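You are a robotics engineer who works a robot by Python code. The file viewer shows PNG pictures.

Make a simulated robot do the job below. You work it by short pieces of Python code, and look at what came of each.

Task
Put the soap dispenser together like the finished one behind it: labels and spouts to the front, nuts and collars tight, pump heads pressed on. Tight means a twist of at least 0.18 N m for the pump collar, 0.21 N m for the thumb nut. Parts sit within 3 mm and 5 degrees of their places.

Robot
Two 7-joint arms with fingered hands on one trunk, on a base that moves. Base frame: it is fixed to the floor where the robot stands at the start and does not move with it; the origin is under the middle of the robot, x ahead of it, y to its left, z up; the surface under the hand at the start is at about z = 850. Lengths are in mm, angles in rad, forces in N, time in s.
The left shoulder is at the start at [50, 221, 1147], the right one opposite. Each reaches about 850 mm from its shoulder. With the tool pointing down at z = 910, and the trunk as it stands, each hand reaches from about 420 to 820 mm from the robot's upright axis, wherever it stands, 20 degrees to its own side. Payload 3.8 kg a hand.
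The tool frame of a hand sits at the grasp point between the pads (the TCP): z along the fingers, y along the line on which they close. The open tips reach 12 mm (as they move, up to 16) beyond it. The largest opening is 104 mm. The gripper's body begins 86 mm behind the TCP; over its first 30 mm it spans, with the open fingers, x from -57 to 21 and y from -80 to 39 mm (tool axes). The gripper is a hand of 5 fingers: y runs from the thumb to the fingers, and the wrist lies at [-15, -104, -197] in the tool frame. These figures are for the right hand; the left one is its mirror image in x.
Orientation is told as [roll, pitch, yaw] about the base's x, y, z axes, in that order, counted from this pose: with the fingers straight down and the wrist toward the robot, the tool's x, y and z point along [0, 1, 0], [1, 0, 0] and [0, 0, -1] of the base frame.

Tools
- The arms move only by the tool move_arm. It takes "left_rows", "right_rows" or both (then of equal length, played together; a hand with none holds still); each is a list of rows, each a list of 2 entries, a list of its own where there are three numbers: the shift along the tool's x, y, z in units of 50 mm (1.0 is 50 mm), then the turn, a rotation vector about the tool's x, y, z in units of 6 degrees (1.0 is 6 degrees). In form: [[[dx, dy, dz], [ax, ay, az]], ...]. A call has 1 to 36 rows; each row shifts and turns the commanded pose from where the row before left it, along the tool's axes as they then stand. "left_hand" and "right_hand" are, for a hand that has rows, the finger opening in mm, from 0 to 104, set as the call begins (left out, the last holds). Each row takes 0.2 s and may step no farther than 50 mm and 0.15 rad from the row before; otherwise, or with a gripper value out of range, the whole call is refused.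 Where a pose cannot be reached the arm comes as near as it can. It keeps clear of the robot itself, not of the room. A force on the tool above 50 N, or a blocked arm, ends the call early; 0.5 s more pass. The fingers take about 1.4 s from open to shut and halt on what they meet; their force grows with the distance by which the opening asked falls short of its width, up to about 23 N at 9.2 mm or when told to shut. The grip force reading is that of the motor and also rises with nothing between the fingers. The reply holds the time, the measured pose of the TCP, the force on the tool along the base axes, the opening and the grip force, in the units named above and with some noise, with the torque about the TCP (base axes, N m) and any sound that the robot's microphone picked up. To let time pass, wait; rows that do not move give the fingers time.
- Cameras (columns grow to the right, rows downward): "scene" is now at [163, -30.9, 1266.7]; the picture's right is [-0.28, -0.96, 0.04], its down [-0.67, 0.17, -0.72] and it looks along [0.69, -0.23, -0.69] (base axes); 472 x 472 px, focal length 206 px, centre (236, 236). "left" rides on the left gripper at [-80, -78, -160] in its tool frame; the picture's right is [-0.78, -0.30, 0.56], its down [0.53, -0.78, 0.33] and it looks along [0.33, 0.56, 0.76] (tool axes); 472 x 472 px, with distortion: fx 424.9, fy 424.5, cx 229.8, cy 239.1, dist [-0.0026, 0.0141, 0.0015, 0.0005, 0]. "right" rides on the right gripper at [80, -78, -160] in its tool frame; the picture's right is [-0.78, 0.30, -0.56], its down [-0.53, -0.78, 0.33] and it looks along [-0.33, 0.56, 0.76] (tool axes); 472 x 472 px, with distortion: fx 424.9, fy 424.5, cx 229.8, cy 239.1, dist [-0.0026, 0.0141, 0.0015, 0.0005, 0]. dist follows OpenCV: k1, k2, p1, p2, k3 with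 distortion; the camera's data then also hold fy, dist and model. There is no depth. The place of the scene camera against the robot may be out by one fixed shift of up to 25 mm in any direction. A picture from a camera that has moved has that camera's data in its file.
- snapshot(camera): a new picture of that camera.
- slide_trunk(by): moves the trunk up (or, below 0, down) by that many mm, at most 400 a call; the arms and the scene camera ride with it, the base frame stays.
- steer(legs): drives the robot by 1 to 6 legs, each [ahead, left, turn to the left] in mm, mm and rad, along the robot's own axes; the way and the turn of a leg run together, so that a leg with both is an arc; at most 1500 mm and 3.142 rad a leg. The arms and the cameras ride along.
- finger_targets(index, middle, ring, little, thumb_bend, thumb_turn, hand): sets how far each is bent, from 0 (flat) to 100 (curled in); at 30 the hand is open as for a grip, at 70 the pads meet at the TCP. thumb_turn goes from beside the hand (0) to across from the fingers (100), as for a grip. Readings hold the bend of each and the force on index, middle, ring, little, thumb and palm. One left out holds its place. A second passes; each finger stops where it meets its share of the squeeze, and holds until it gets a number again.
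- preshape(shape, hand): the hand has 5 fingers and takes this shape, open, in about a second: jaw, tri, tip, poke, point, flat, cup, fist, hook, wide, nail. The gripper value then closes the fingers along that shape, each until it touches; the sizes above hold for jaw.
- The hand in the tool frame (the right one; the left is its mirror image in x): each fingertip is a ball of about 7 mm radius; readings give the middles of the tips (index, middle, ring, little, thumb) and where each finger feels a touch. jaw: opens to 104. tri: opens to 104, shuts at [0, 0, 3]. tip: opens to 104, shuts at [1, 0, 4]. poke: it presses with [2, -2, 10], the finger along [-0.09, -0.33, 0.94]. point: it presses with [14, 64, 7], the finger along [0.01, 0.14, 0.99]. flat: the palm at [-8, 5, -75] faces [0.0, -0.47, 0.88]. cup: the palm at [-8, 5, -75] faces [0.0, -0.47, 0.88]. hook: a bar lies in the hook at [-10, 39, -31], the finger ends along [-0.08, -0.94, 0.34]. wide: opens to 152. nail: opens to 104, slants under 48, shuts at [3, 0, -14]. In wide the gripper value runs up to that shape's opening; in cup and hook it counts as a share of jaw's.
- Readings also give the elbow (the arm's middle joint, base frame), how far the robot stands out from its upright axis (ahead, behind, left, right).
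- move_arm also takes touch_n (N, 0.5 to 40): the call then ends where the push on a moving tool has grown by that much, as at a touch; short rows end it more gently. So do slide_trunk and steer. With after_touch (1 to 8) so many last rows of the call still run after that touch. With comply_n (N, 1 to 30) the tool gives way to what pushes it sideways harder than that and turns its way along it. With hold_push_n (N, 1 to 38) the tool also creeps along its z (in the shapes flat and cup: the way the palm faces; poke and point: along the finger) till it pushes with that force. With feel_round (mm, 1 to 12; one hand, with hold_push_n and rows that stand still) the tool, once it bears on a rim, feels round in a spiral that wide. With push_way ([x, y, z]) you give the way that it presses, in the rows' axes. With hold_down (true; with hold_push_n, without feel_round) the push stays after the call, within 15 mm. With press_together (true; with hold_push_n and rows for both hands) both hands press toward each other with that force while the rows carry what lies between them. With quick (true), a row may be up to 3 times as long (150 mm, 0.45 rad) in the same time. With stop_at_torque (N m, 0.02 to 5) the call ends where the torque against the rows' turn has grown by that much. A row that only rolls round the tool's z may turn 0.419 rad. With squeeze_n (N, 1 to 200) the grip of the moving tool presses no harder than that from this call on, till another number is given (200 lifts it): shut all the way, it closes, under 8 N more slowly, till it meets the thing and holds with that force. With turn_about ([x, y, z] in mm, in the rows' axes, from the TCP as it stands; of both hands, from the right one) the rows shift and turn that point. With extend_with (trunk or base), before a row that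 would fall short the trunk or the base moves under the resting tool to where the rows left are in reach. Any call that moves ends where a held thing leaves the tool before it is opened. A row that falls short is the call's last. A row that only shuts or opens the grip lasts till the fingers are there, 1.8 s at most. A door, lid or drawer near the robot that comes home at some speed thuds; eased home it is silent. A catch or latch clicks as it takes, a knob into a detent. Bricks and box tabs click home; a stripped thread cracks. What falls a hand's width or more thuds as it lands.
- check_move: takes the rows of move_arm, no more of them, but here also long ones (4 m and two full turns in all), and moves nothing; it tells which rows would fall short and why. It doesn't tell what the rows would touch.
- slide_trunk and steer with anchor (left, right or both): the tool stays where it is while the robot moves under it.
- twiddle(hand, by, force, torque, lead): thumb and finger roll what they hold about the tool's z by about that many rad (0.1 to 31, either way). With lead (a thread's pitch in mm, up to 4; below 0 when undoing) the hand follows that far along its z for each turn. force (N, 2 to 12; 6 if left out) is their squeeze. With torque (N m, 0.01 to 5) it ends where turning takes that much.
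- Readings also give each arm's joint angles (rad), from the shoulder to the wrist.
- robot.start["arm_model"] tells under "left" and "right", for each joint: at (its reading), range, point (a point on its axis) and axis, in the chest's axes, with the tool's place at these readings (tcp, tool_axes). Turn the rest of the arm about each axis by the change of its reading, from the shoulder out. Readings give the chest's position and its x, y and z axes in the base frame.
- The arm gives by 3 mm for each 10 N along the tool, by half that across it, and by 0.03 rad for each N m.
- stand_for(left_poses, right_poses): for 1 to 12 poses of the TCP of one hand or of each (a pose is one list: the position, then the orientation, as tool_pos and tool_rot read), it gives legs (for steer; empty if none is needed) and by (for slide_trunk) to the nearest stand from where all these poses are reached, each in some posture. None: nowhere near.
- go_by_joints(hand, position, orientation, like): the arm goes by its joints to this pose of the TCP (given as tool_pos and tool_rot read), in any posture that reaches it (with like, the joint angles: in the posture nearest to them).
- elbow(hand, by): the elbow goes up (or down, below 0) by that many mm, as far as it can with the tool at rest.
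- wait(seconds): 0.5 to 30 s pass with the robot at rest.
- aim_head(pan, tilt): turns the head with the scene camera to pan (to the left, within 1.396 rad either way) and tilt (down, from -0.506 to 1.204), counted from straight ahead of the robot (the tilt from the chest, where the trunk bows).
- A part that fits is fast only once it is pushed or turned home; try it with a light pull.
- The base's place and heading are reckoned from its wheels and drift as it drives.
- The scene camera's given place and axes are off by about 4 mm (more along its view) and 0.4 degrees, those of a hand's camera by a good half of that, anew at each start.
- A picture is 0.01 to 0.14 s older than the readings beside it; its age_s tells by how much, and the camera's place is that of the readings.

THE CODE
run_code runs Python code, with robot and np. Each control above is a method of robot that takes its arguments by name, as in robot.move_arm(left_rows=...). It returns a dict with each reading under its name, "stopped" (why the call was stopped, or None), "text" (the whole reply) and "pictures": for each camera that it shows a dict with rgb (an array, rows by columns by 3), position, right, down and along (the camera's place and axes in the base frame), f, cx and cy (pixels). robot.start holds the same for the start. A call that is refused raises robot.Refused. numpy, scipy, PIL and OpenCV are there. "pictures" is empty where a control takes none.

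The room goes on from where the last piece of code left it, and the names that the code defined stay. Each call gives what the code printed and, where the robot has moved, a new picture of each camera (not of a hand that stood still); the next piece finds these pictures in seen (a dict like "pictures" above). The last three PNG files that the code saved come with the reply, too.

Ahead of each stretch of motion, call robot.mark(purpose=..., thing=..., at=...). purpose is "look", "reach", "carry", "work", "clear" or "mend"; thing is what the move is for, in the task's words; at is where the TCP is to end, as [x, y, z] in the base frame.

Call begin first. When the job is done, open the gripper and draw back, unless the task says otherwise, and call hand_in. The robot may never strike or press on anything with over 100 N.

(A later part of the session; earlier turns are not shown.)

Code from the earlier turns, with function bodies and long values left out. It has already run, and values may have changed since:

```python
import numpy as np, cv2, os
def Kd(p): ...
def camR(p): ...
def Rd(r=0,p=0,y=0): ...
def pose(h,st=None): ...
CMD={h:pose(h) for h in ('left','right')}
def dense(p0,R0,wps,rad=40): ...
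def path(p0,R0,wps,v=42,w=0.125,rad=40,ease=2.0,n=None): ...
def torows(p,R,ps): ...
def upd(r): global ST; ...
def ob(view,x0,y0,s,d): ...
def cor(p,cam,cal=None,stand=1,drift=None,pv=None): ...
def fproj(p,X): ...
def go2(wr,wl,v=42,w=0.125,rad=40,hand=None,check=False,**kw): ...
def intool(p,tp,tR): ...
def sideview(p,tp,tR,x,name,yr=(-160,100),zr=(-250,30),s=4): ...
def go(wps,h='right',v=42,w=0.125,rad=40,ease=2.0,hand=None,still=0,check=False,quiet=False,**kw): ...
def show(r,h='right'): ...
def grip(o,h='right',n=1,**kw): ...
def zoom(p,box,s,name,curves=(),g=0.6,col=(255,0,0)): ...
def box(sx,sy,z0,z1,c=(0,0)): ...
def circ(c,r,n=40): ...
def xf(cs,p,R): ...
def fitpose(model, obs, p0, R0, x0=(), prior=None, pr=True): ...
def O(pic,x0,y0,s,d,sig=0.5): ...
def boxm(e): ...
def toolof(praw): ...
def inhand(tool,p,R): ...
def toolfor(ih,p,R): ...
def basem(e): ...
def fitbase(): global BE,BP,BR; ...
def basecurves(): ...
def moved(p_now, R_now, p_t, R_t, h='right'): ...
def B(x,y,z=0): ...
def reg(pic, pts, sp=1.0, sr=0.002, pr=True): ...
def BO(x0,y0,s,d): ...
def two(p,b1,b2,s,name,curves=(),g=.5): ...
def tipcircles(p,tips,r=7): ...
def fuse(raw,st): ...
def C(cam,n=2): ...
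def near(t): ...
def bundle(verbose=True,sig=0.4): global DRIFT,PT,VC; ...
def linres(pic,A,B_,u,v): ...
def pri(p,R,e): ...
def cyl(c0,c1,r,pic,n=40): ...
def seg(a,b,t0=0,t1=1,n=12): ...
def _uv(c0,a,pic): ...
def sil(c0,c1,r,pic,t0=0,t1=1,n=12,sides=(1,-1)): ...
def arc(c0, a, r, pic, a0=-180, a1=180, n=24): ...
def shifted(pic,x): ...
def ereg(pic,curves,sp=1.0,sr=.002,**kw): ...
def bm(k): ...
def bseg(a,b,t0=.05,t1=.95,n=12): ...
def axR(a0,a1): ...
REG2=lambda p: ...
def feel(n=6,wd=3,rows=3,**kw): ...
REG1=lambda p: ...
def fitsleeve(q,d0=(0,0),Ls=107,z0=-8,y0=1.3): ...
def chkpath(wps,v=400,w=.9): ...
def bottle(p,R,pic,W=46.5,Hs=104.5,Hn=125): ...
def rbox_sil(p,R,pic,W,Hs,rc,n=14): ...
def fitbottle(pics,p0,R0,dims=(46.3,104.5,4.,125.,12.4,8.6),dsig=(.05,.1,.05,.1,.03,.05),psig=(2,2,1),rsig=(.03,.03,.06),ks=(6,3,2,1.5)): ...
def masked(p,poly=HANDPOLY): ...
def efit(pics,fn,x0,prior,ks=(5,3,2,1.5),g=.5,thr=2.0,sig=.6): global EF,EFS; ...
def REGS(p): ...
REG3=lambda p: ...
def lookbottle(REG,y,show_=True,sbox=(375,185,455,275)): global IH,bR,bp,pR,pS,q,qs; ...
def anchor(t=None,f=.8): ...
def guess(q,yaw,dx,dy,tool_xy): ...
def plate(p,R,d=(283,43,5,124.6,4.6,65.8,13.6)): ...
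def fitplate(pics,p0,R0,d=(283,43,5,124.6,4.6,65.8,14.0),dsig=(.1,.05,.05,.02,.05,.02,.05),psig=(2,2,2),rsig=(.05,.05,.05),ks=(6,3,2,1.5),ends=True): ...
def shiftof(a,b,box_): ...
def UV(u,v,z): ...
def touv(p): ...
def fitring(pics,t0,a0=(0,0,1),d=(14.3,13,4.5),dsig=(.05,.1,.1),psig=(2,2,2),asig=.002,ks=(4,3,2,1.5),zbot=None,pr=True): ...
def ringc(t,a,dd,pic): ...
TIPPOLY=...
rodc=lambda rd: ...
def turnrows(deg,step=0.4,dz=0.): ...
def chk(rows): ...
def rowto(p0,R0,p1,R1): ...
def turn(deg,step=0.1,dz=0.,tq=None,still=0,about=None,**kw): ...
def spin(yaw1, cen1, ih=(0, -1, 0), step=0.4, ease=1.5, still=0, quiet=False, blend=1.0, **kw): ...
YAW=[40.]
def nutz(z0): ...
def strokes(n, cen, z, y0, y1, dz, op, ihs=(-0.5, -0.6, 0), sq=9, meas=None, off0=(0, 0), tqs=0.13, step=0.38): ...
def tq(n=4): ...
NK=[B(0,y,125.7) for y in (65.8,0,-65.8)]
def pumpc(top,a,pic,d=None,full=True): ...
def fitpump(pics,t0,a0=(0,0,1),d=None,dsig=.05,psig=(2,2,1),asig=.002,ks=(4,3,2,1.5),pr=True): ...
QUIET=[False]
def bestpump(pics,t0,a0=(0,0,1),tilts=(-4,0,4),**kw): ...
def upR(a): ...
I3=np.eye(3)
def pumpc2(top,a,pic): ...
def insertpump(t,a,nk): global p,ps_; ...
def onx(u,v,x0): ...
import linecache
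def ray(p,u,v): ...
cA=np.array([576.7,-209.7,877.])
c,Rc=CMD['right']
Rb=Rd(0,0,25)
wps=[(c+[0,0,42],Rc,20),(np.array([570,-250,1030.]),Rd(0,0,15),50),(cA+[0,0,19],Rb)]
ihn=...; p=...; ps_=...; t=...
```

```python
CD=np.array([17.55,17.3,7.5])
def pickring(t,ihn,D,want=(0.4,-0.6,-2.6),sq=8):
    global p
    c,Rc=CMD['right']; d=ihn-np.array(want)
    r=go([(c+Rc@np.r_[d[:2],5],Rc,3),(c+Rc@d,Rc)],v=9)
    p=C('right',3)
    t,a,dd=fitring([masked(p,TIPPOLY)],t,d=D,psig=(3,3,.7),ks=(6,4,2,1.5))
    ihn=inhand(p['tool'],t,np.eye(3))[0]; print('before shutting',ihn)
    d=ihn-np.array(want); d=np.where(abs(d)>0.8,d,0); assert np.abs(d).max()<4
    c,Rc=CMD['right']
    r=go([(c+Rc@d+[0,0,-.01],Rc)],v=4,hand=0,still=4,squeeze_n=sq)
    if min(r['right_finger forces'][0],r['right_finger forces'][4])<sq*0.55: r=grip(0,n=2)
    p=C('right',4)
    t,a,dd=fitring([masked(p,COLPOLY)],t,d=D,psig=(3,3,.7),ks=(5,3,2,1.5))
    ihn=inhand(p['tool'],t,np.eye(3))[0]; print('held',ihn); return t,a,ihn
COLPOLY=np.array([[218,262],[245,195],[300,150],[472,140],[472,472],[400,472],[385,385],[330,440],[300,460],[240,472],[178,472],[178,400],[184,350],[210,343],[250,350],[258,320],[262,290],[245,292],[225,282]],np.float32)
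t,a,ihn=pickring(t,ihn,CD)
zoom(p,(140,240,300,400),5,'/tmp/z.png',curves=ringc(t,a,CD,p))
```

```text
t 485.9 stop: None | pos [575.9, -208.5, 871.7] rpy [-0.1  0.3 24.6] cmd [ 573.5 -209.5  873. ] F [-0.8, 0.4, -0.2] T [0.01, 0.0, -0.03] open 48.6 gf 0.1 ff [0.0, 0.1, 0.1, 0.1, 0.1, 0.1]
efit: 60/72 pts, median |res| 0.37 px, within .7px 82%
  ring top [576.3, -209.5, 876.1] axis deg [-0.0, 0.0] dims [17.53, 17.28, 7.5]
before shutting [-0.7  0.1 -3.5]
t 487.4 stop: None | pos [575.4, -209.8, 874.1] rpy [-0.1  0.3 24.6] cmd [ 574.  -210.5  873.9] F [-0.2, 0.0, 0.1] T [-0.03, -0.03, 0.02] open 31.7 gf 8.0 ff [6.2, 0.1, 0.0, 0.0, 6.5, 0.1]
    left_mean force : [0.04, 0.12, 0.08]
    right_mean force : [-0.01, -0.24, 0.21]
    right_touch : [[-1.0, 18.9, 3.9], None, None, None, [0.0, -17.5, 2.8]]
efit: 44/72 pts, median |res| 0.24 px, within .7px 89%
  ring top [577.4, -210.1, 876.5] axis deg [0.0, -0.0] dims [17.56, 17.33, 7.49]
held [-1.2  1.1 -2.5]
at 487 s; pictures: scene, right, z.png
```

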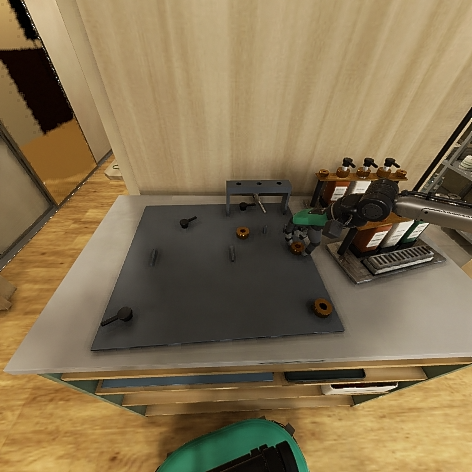

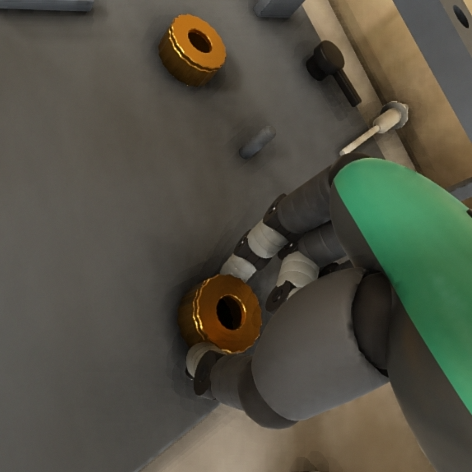

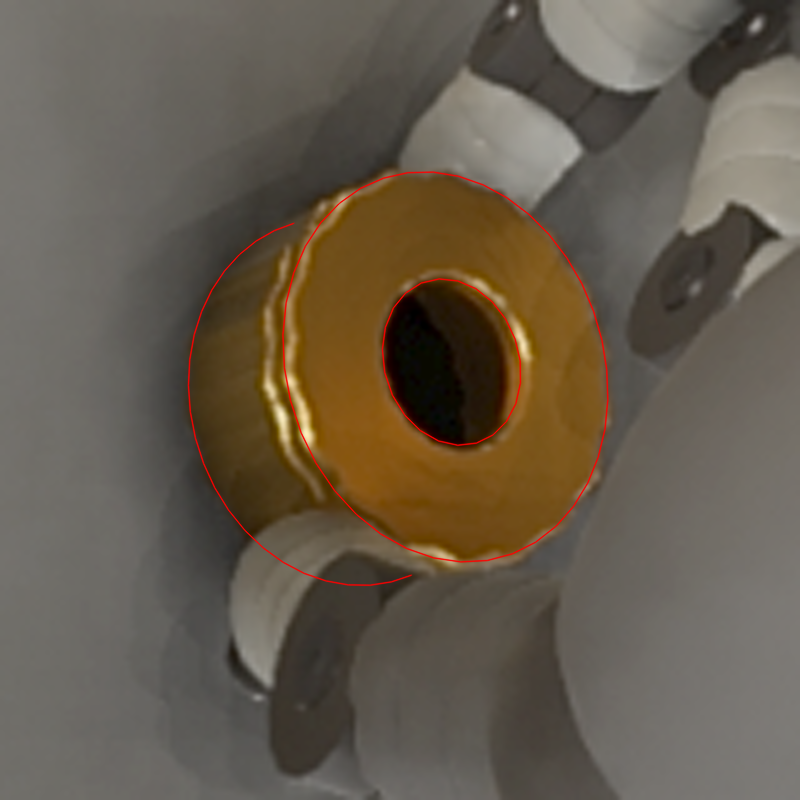

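```python
robot.mark(purpose='carry',thing='pump collar',at=[537,-512,994])
c,Rc=CMD['right']; Rn=Rd(0,0,55)
tg=NK[2]+[0,0,27+6+17.3]-Rn@ihn
wps=[(c+[0,0,110],Rc,60),(np.array([548,-340,1062.]),Rd(0,0,40),60),(tg+[0,22,22],Rn,18),(tg,Rn)]
def lookcollar(k,ihn,iha=np.array([0,0,-1.]),asig=.04):
    global p,ps_
    p=C('right',6); ps_=C('scene',4); tp,tR=p['tool']
    t,a,dd=fitring([masked(p,COLPOLY)],tp+tR@ihn,tR@iha,d=CD,psig=(2,2,.5),asig=asig,ks=(4,3,2,1.5))
    top=NK[k]+[0,0,26.6]
    zoom(p,(110,230,300,410),5,'/tmp/z.png',curves=ringc(t,a,CD,p)+[circ(top,3.95),circ(top-[0,0,12],7.07),circ(NK[k]+[0,0,1],12.5),circ(NK[k]-[0,0,16],13.8)])
    uv=fproj(ps_,top[None])[0].astype(int); x0=min(uv[0]-40,472-80)
    zoom(ps_,(x0,uv[1]-35,x0+80,uv[1]+35),11,'/tmp/z2.png',curves=ringc(t,a,CD,ps_)+[circ(top,3.95),circ(NK[k]+[0,0,1],12.5)])
    ih_=inhand(p['tool'],t,np.eye(3))[0]; print('  in tool',ih_,'axis',np.degrees(tR.T@a)[:2],'neck',NK[k]); return t,a,ih_
if go(wps,check=True):
    r=go(wps,still=1)
    t,a,ihn=lookcollar(2,ihn)
```

```text
13 rows: every row is in reach
t 490.5 stop: None | pos [537.2, -512.0, 1035.1] rpy [ 0.2 -0.2 54.7] cmd [ 535.1 -512.7 1034.7] F [-0.2, 0.1, 0.3] T [-0.01, -0.02, -0.01] open 31.1 gf 8.5 ff [6.5, 0.0, 0.0, 0.0, 6.6, 0.0]
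    right_touch : [[-1.8, 17.4, 4.3], None, None, None, [0.3, -17.5, 3.0]]
efit: 44/72 pts, median |res| 0.55 px, within .7px 66%
  ring top [540.1, -512.6, 1037.3] axis deg [2.5, -2.5] dims [17.54, 17.31, 7.51]
  in tool [-2.3  0.9 -2.4] axis [-3.3 -0.5] neck [ 536.7 -512.4  986.8]
at 491 s; pictures: scene, right, z.png, z2.png
```

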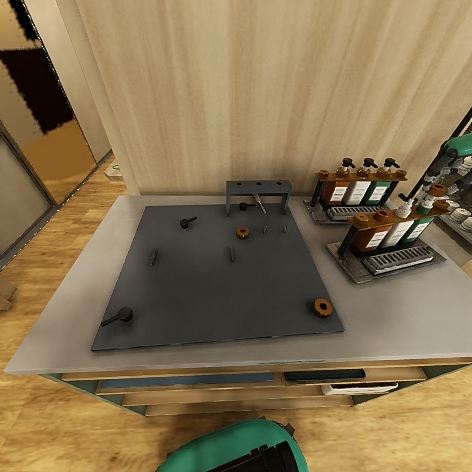

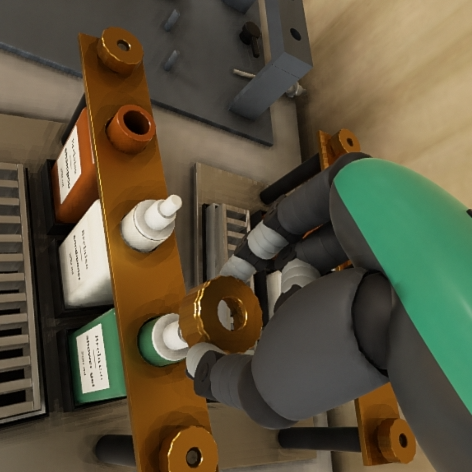

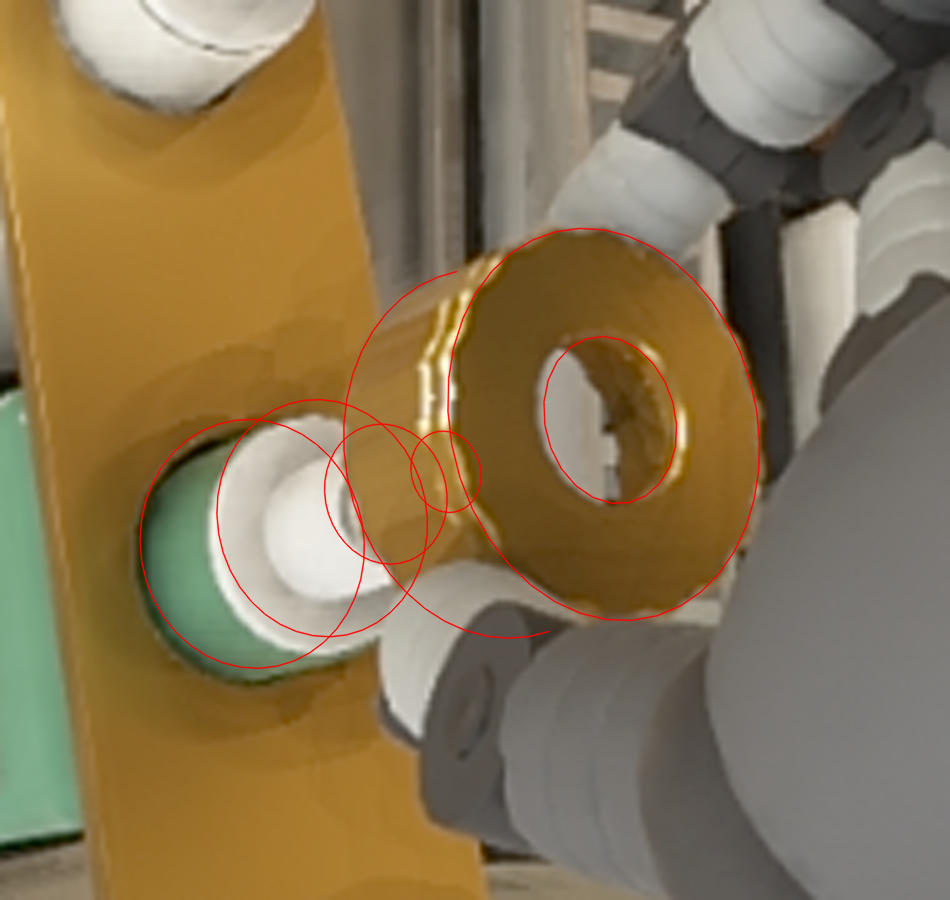

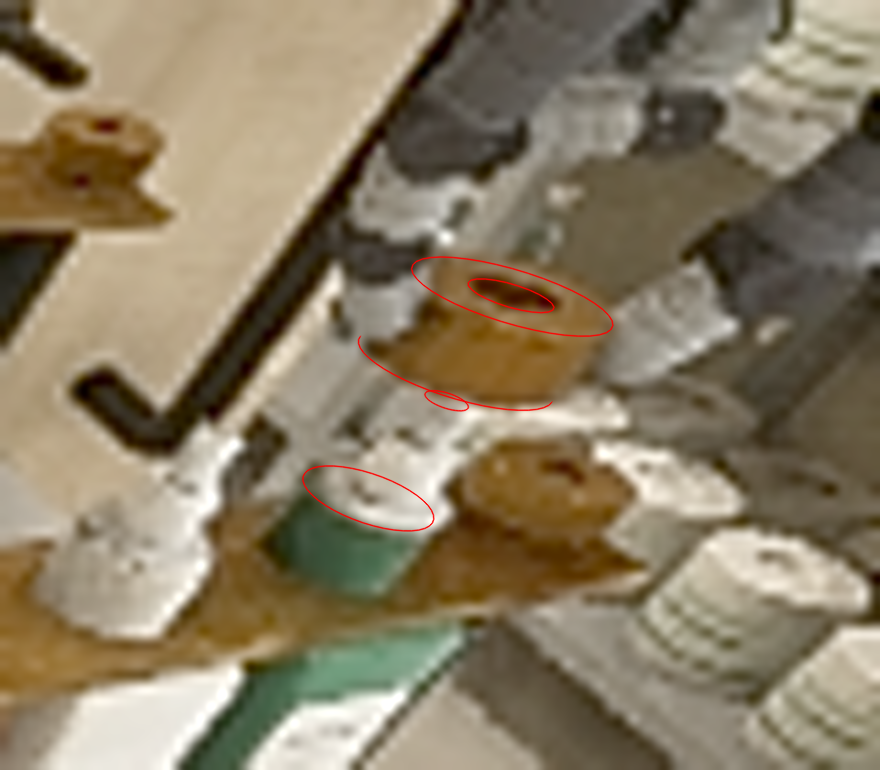

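```python
def fitflange(p,k,a0=-95,a1=95,ks=(6,4,2,1.5),poly=None):
    z=NK[k][2]+0.6
    def fn(x): return [(0,arc(np.r_[x[:2],z],[0,0,1],12.5,p,a0,a1,26))]
    x=efit([p if poly is None else masked(p,poly)],fn,NK[k][:2].copy(),lambda x:(x-NK[k][:2])/3,ks=ks); print('  flange',x.round(1)); return np.r_[x,z]
fl=fitflange(p,2)
zoom(p,(110,270,250,400),6,'/tmp/z.png',curves=[circ(fl,12.5)])
tp,tR=p['tool']; ihn=np.array([-2.0,0.9,-2.5]); t=tp+tR@ihn; e=np.r_[(fl-t)[:2],0]; print(e)
c,Rc=CMD['right']
r=go([(c+e+[0,0,-6],Rc,3),(c+e+[0,0,1010.5-t[2]],Rc)],v=6,still=1)
t,a,ihn=lookcollar(2,ihn,asig=.02)
```

```text
efit: 26/26 pts, median |res| 0.15 px, within .7px 100%
  flange [ 535.7 -514.2]
[-4.1 -1.8  0. ]
t 492.2 stop: None | pos [532.7, -513.3, 1007.7] rpy [ 0.3 -0.1 54.6] cmd [ 531.  -514.4 1007.8] F [-0.8, 0.7, -0.5] T [0.03, 0.0, -0.02] open 32.4 gf 8.2 ff [7.0, 0.1, 0.1, 0.0, 6.9, 0.1]
    right_touch : [[0.3, 17.9, 4.3], None, None, None, [-1.3, -17.2, 3.8]]
efit: 42/72 pts, median |res| 0.46 px, within .7px 67%
  ring top [535.0, -514.5, 1010.6] axis deg [3.2, -0.7] dims [17.53, 17.33, 7.54]
  in tool [-2.3  0.7 -2.4] axis [-2.7  1.3] neck [ 536.7 -512.4  986.8]
at 492 s; pictures: scene, right, z.png, z2.png
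```

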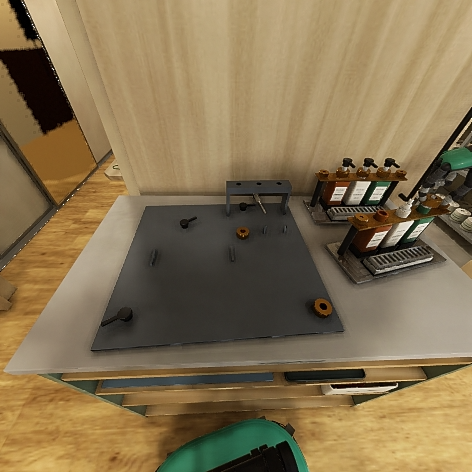

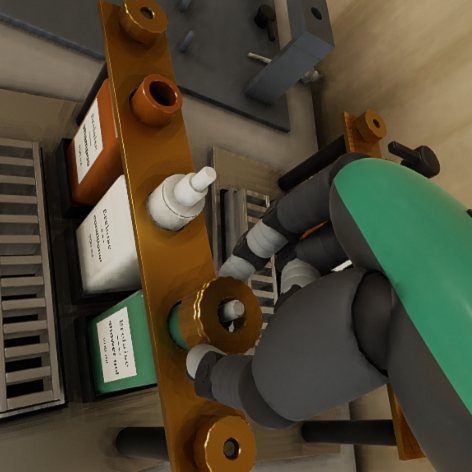

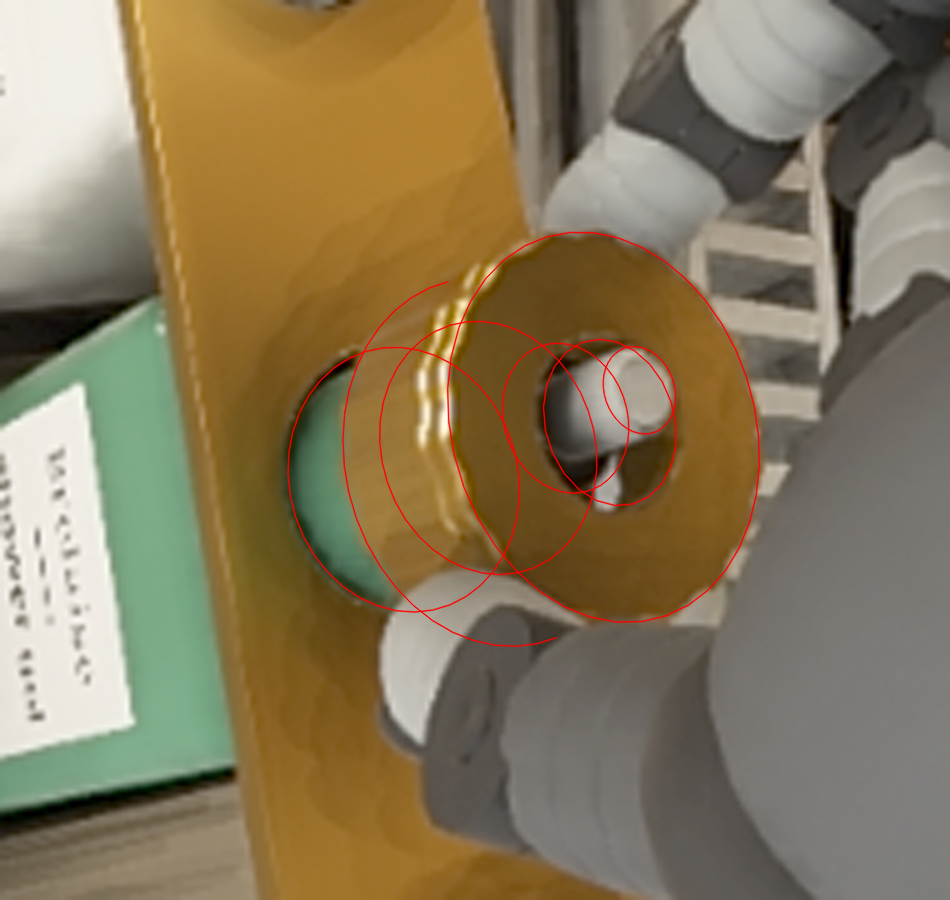

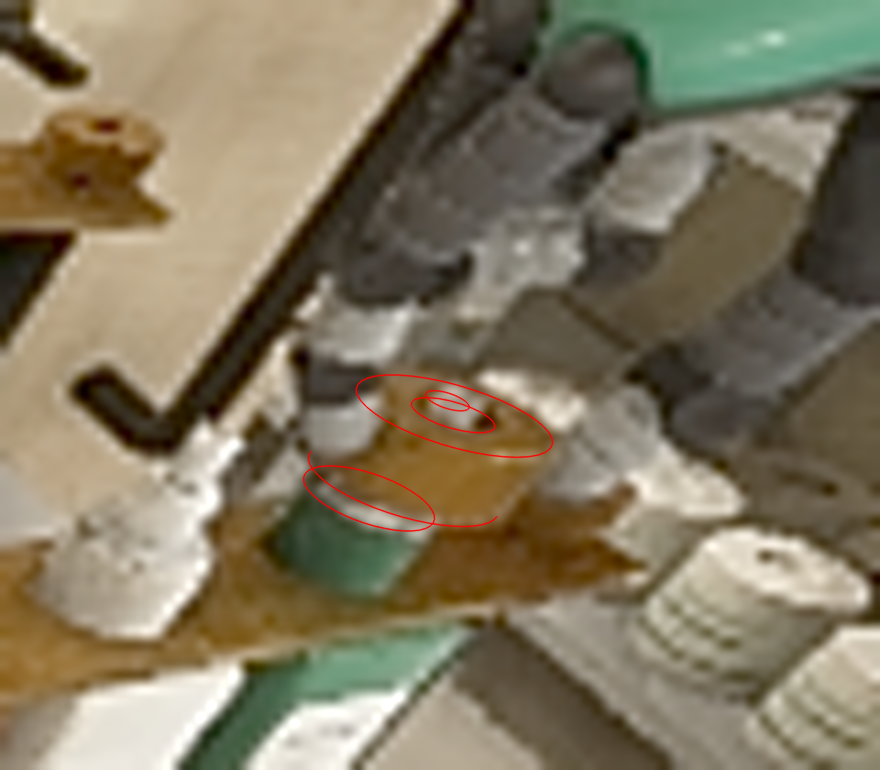

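```python
a_=np.array([np.radians(2.2),np.radians(-0.8),1]); a_/=np.linalg.norm(a_)
w1=moved(t,upR(a_),np.r_[NK[2][:2],1008.],I3); w2=moved(t,upR(a_),np.r_[NK[2][:2],988.],I3)
r=go([(w1[0],w1[1],1),w2],v=2.5,w=0.03,touch_n=2.5)
t,a,ihn=lookcollar(2,ihn,asig=.02)
```

```text
t 494.3 stop: stopped in row 8 (right hand): the force on the tool changed by as much as was asked; the commanded pose now lies on the row's line, as far along as the tool got | pos [533.7, -511.7, 997.9] rpy [-2.2 -0.7 54.7] cmd [ 532.8 -512.4  997.9] F [0.6, -0.3, -0.6] T [0.01, 0.03, 0.03] open 31.9 gf 7.6 ff [6.9, 0.1, 0.0, 0.0, 6.8, 0.0]
    right_touch : [[0.0, 17.6, 5.1], None, None, None, [-0.9, -17.0, 2.2]]
efit: 41/72 pts, median |res| 0.55 px, within .7px 66%
  ring top [536.4, -512.9, 999.9] axis deg [0.7, -0.7] dims [17.53, 17.32, 7.53]
  in tool [-2.4  0.7 -2.3] axis [-3.3  0.6] neck [ 536.7 -512.4  986.8]
at 494 s; pictures: scene, right, z.png, z2.png
```

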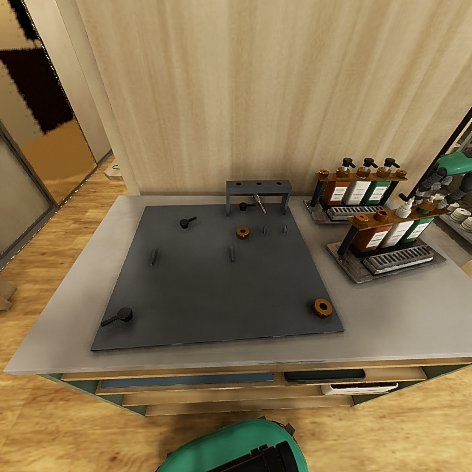

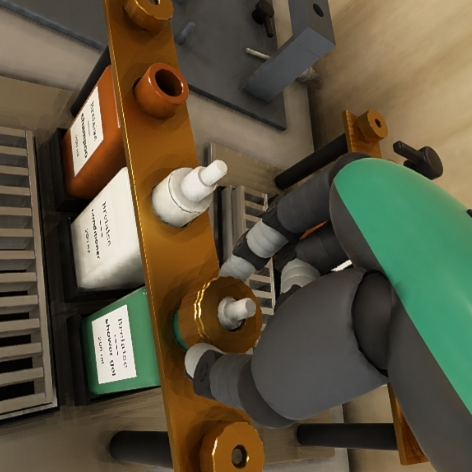

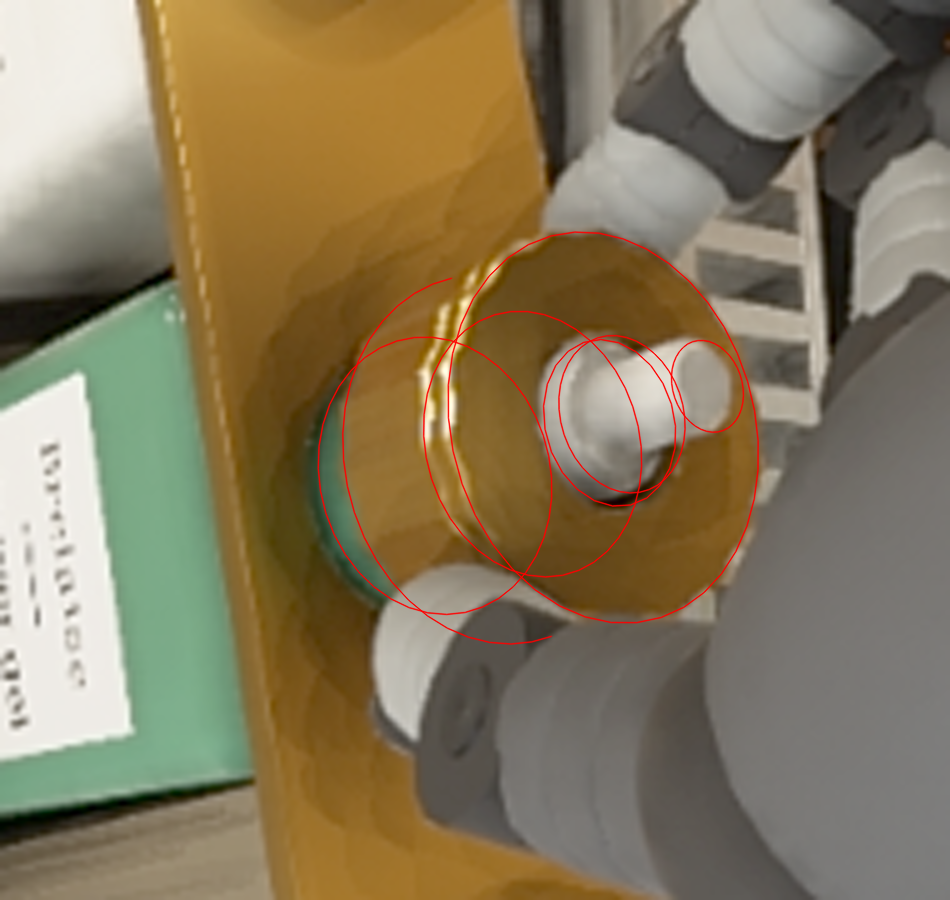

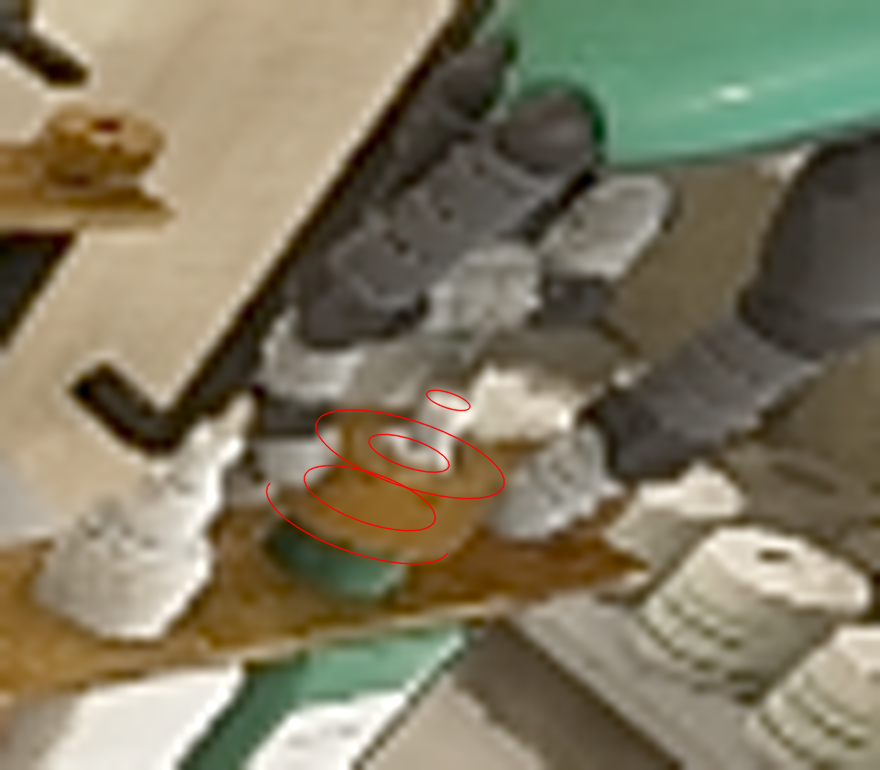

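```python
c,Rc=CMD['right']
r=go([(c+[0,0,-10],Rc)],v=2,ease=1,touch_n=3)
t,a,ihn=lookcollar(2,ihn,asig=.02)
```

```text
t 495.7 stop: stopped in row 5 (right hand): the force on the tool changed by as much as was asked; the commanded pose now lies on the row's line, as far along as the tool got | pos [533.4, -510.8, 994.2] rpy [-2.4 -0.7 54.5] cmd [ 532.8 -512.4  994.2] F [0.7, 0.4, -0.7] T [-0.01, -0.01, -0.02] open 31.9 gf 6.4 ff [5.0, 0.0, 0.1, 0.0, 4.8, 0.1]
    right_touch : [[-1.2, 16.9, 2.8], None, None, None, [-1.1, -16.8, 3.3]]
efit: 22/72 pts, median |res| 0.43 px, within .7px 73%
  ring top [536.3, -512.5, 997.4] axis deg [-2.1, 0.9] dims [17.55, 17.3, 7.5]
  in tool [-3.2  0.4 -2.2] axis [-0.2  0.4] neck [ 536.7 -512.4  986.8]
at 496 s; pictures: scene, z.png, z2.png
```

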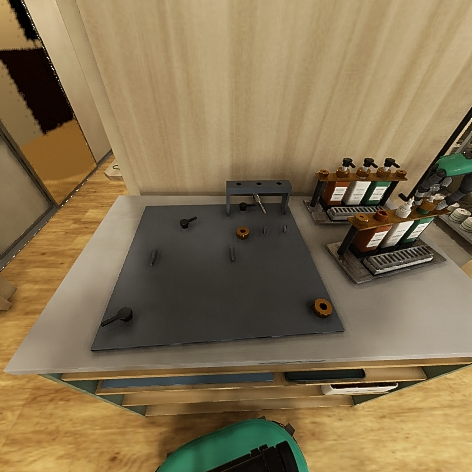

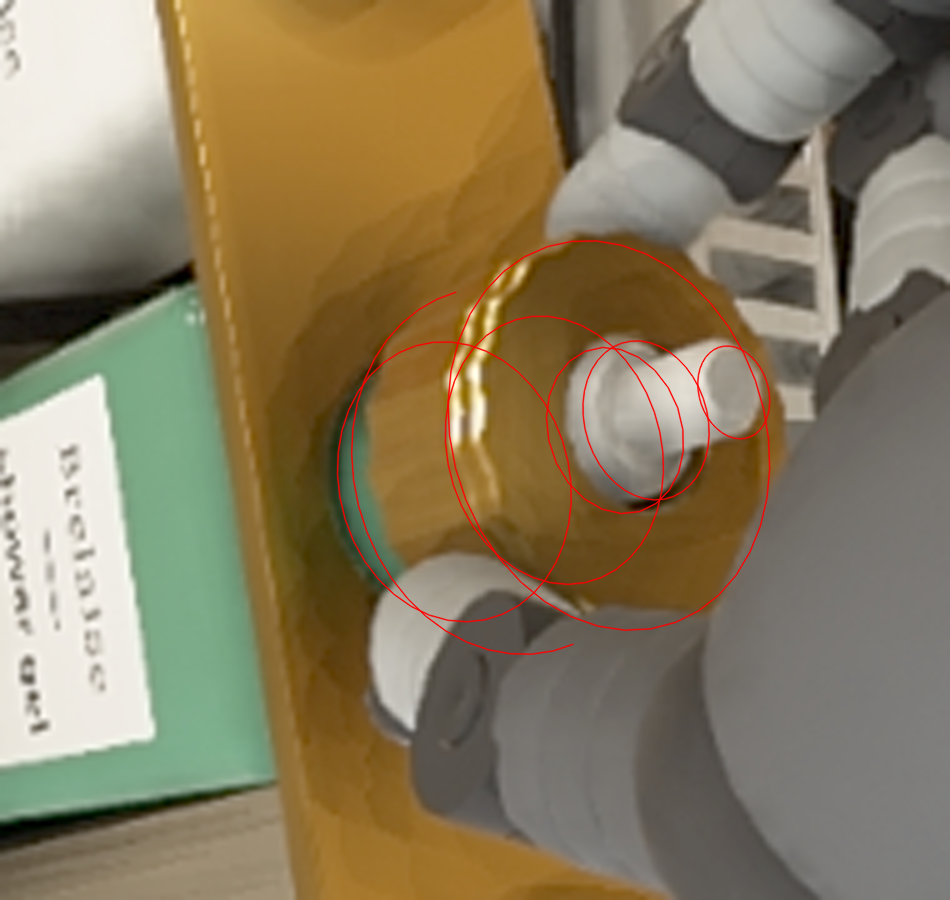

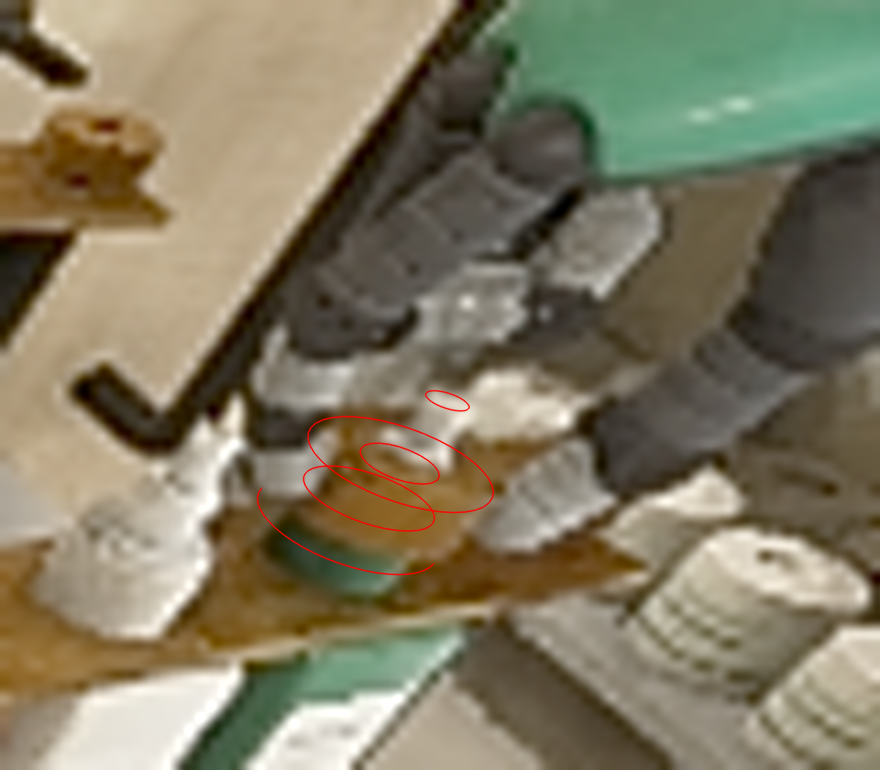

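```python
robot.mark(purpose='work',thing='pump collar',at=[537,-512,988])
pm,Rm_=pose('right'); c,Rc=CMD['right']; off=c-pm; print(off)
R1=Rd(0,0,55); ih0=np.array([-1.8,0.4,0])
cen=np.r_[NK[2][:2]+off[:2]+[-0.3,-0.3],994.0]
r=go([(cen-R1@ih0,R1)],v=2,w=0.03,hand=0,squeeze_n=9)
YAW[0]=55.
r=spin(-45,np.r_[NK[2][:2]+[0.5,-0.6],992.8],ih=(-1.2,0.2,0),step=0.22,blend=1,stop_at_torque=0.12)
def colz(z0,k,name=None):
    global p
    p=C('right',3); tp,tR=p['tool']; best=None; QUIET[0]=True
    for dz in (-2,0,2):
        o=fitring([masked(p,COLPOLY)],np.r_[NK[k][:2],z0+dz],d=CD*[1,1,0],psig=(1,1,2),asig=.002,ks=(4,3,2,1.5),pr=False)
        if best is None or ESC>best[0]: best=(ESC,o)
    QUIET[0]=False; t,a,dd=best[1]
    print('   collar top',t.round(1),'in tool',inhand(p['tool'],t,np.eye(3))[0],'score %.0f'%best[0])
    if name: zoom(p,(110,230,300,410),5,name,curves=ringc(t,a,CD,p)+[circ(NK[k]+[0,0,26.6],3.95),circ(NK[k]-[0,0,16],13.8)])
    return t
t=colz(999,2,'/tmp/z.png')
```

```text
[-0.6 -1.6  0. ]
t 497.0 stop: None | pos [533.3, -512.2, 995.0] rpy [ 0.1 -0.2 54.7] cmd [ 534.2 -513.7  994. ] F [-1.8, 1.7, 1.6] T [0.04, -0.02, 0.01] open 31.5 gf 7.8 ff [5.3, 0.1, 0.0, 0.1, 4.8, 0.0]
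    right_touch : [[-0.9, 17.4, 4.4], None, None, None, [-1.1, -16.6, 3.0]]
t 499.5 stop: None | pos [538.5, -511.6, 994.9] rpy [  0.4  -0.2 -45.5] cmd [ 537.9 -512.   992.8] F [2.5, 1.3, 0.0] T [0.03, 0.0, 0.03] open 30.5 gf 8.2 ff [6.1, 0.0, 0.0, 0.1, 5.1, 0.0]
    right_touch : [[-1.1, 17.5, 4.3], None, None, None, [-0.7, -17.6, 3.2]]
    centre seen by arm [ 537.8 -512.6  994.9] yaw -45.5
   collar top [ 536.1 -512.7 1002.2] in tool [-2.5 -1.1 -7.1] score 13
at 500 s; pictures: scene, right, z.png
```

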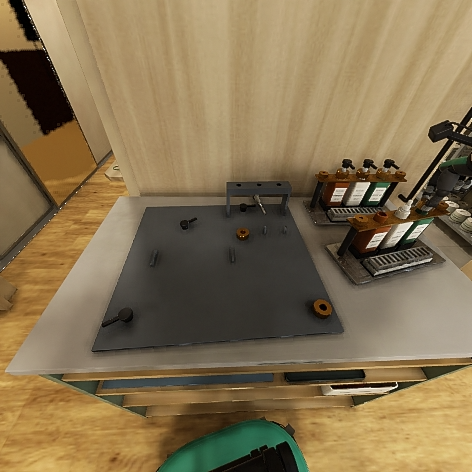

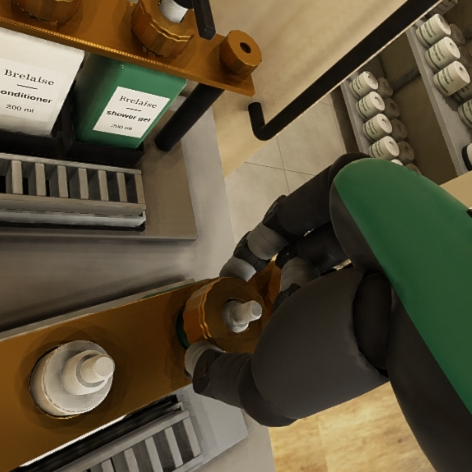

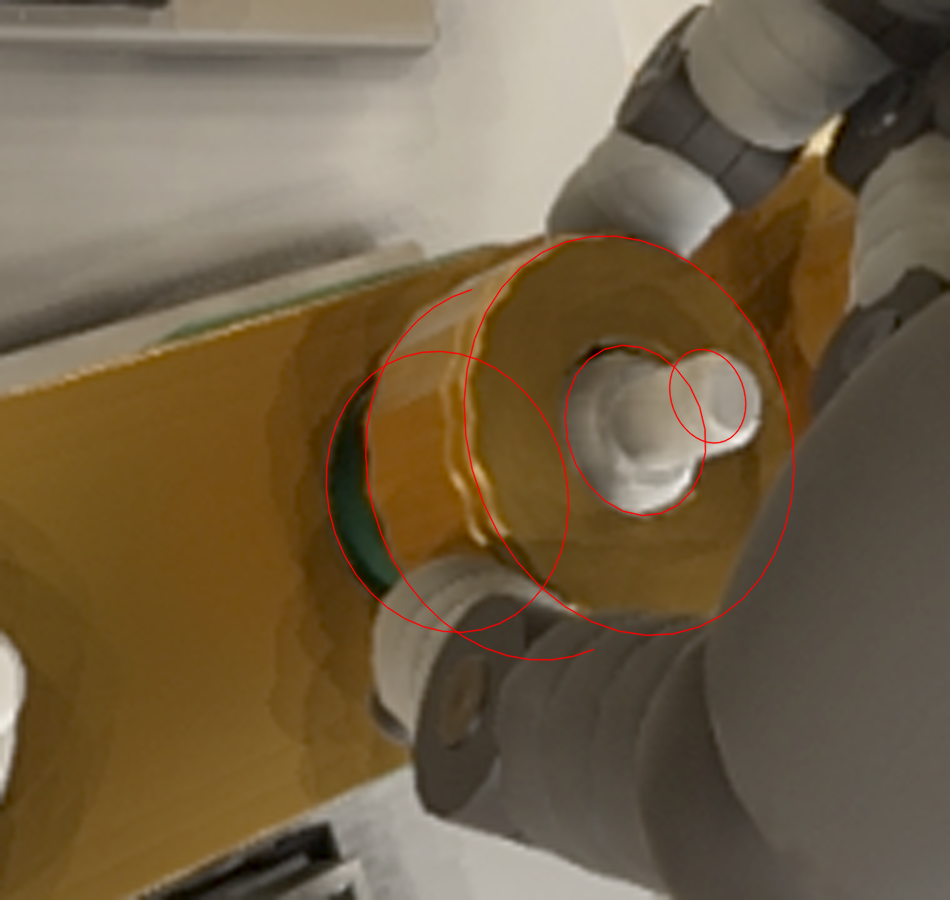

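```python
r=spin(-155,np.r_[NK[2][:2]+[1.0,-0.8],991.0],ih=(-1.2,0.2,0),step=0.3,blend=1,stop_at_torque=0.12)
t=colz(1000,2,'/tmp/z1.png')
if not r['stopped']:
    r=grip(46,n=1)
    r=spin(55,np.r_[NK[2][:2]+[-0.8,-1.2],993.5],ih=(0.3,-0.3,0),step=0.41,ease=1,still=1)
    t=colz(1000,2,'/tmp/z.png')
    ps_=C('scene',6); zoom(ps_,(385,175,465,245),11,'/tmp/z2.png',curves=ringc(t,np.array([0,0,1.]),CD,ps_))
```

```text
t 502.1 stop: None | pos [537.5, -516.1, 993.0] rpy [   0.6   -0.3 -155.7] cmd [ 538.4 -514.2  991. ] F [3.4, -4.7, 3.1] T [-0.01, -0.06, -0.01] open 29.7 gf 9.2 ff [8.2, 0.0, 0.0, 0.0, 9.0, 0.0]
    right_touch : [[-0.5, 16.7, 3.0], None, None, None, [-1.3, -17.1, 2.9]]
    centre seen by arm [ 536.8 -515.1  993. ] yaw -155.7
   collar top [ 536.5 -512.3  999. ] in tool [-4.2  0.2 -5.9] score 11
t 504.4 stop: None | pos [540.0, -516.4, 994.7] rpy [   1.    -0.7 -155.8] cmd [ 538.4 -514.2  991. ] F [-0.3, 0.8, -0.3] T [-0.04, 0.0, 0.0] open 45.7 gf 0.0 ff [0.1, 0.0, 0.0, 0.1, 0.0, 0.1]
    left_mean force : [-0.16, -0.12, -0.04]
    right_mean force : [0.17, -0.32, -0.25]
    tips [[0.3, 29.6, 4.2], [-8.2, -4.6, -48.0], [-25.4, -6.7, -56.6], [-36.4, -8.2, -63.1], [0.2, -30.8, 2.4]]
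t 507.1 stop: None | pos [536.9, -513.6, 993.8] rpy [-0.3 -0.1 54.5] cmd [ 536.4 -513.6  993.5] F [0.6, 0.4, -0.4] T [-0.02, 0.01, 0.02] open 46.0 gf 0.1 ff [0.0, 0.0, 0.0, 0.0, 0.0, 0.0]
    centre seen by arm [ 536.5 -513.7  993.8] yaw 54.5
   collar top [ 536.8 -514.1  997.8] in tool [ 0.5 -0.1 -3.7] score 15
at 507 s; pictures: scene, right, z1.png, z.png, z2.png
```

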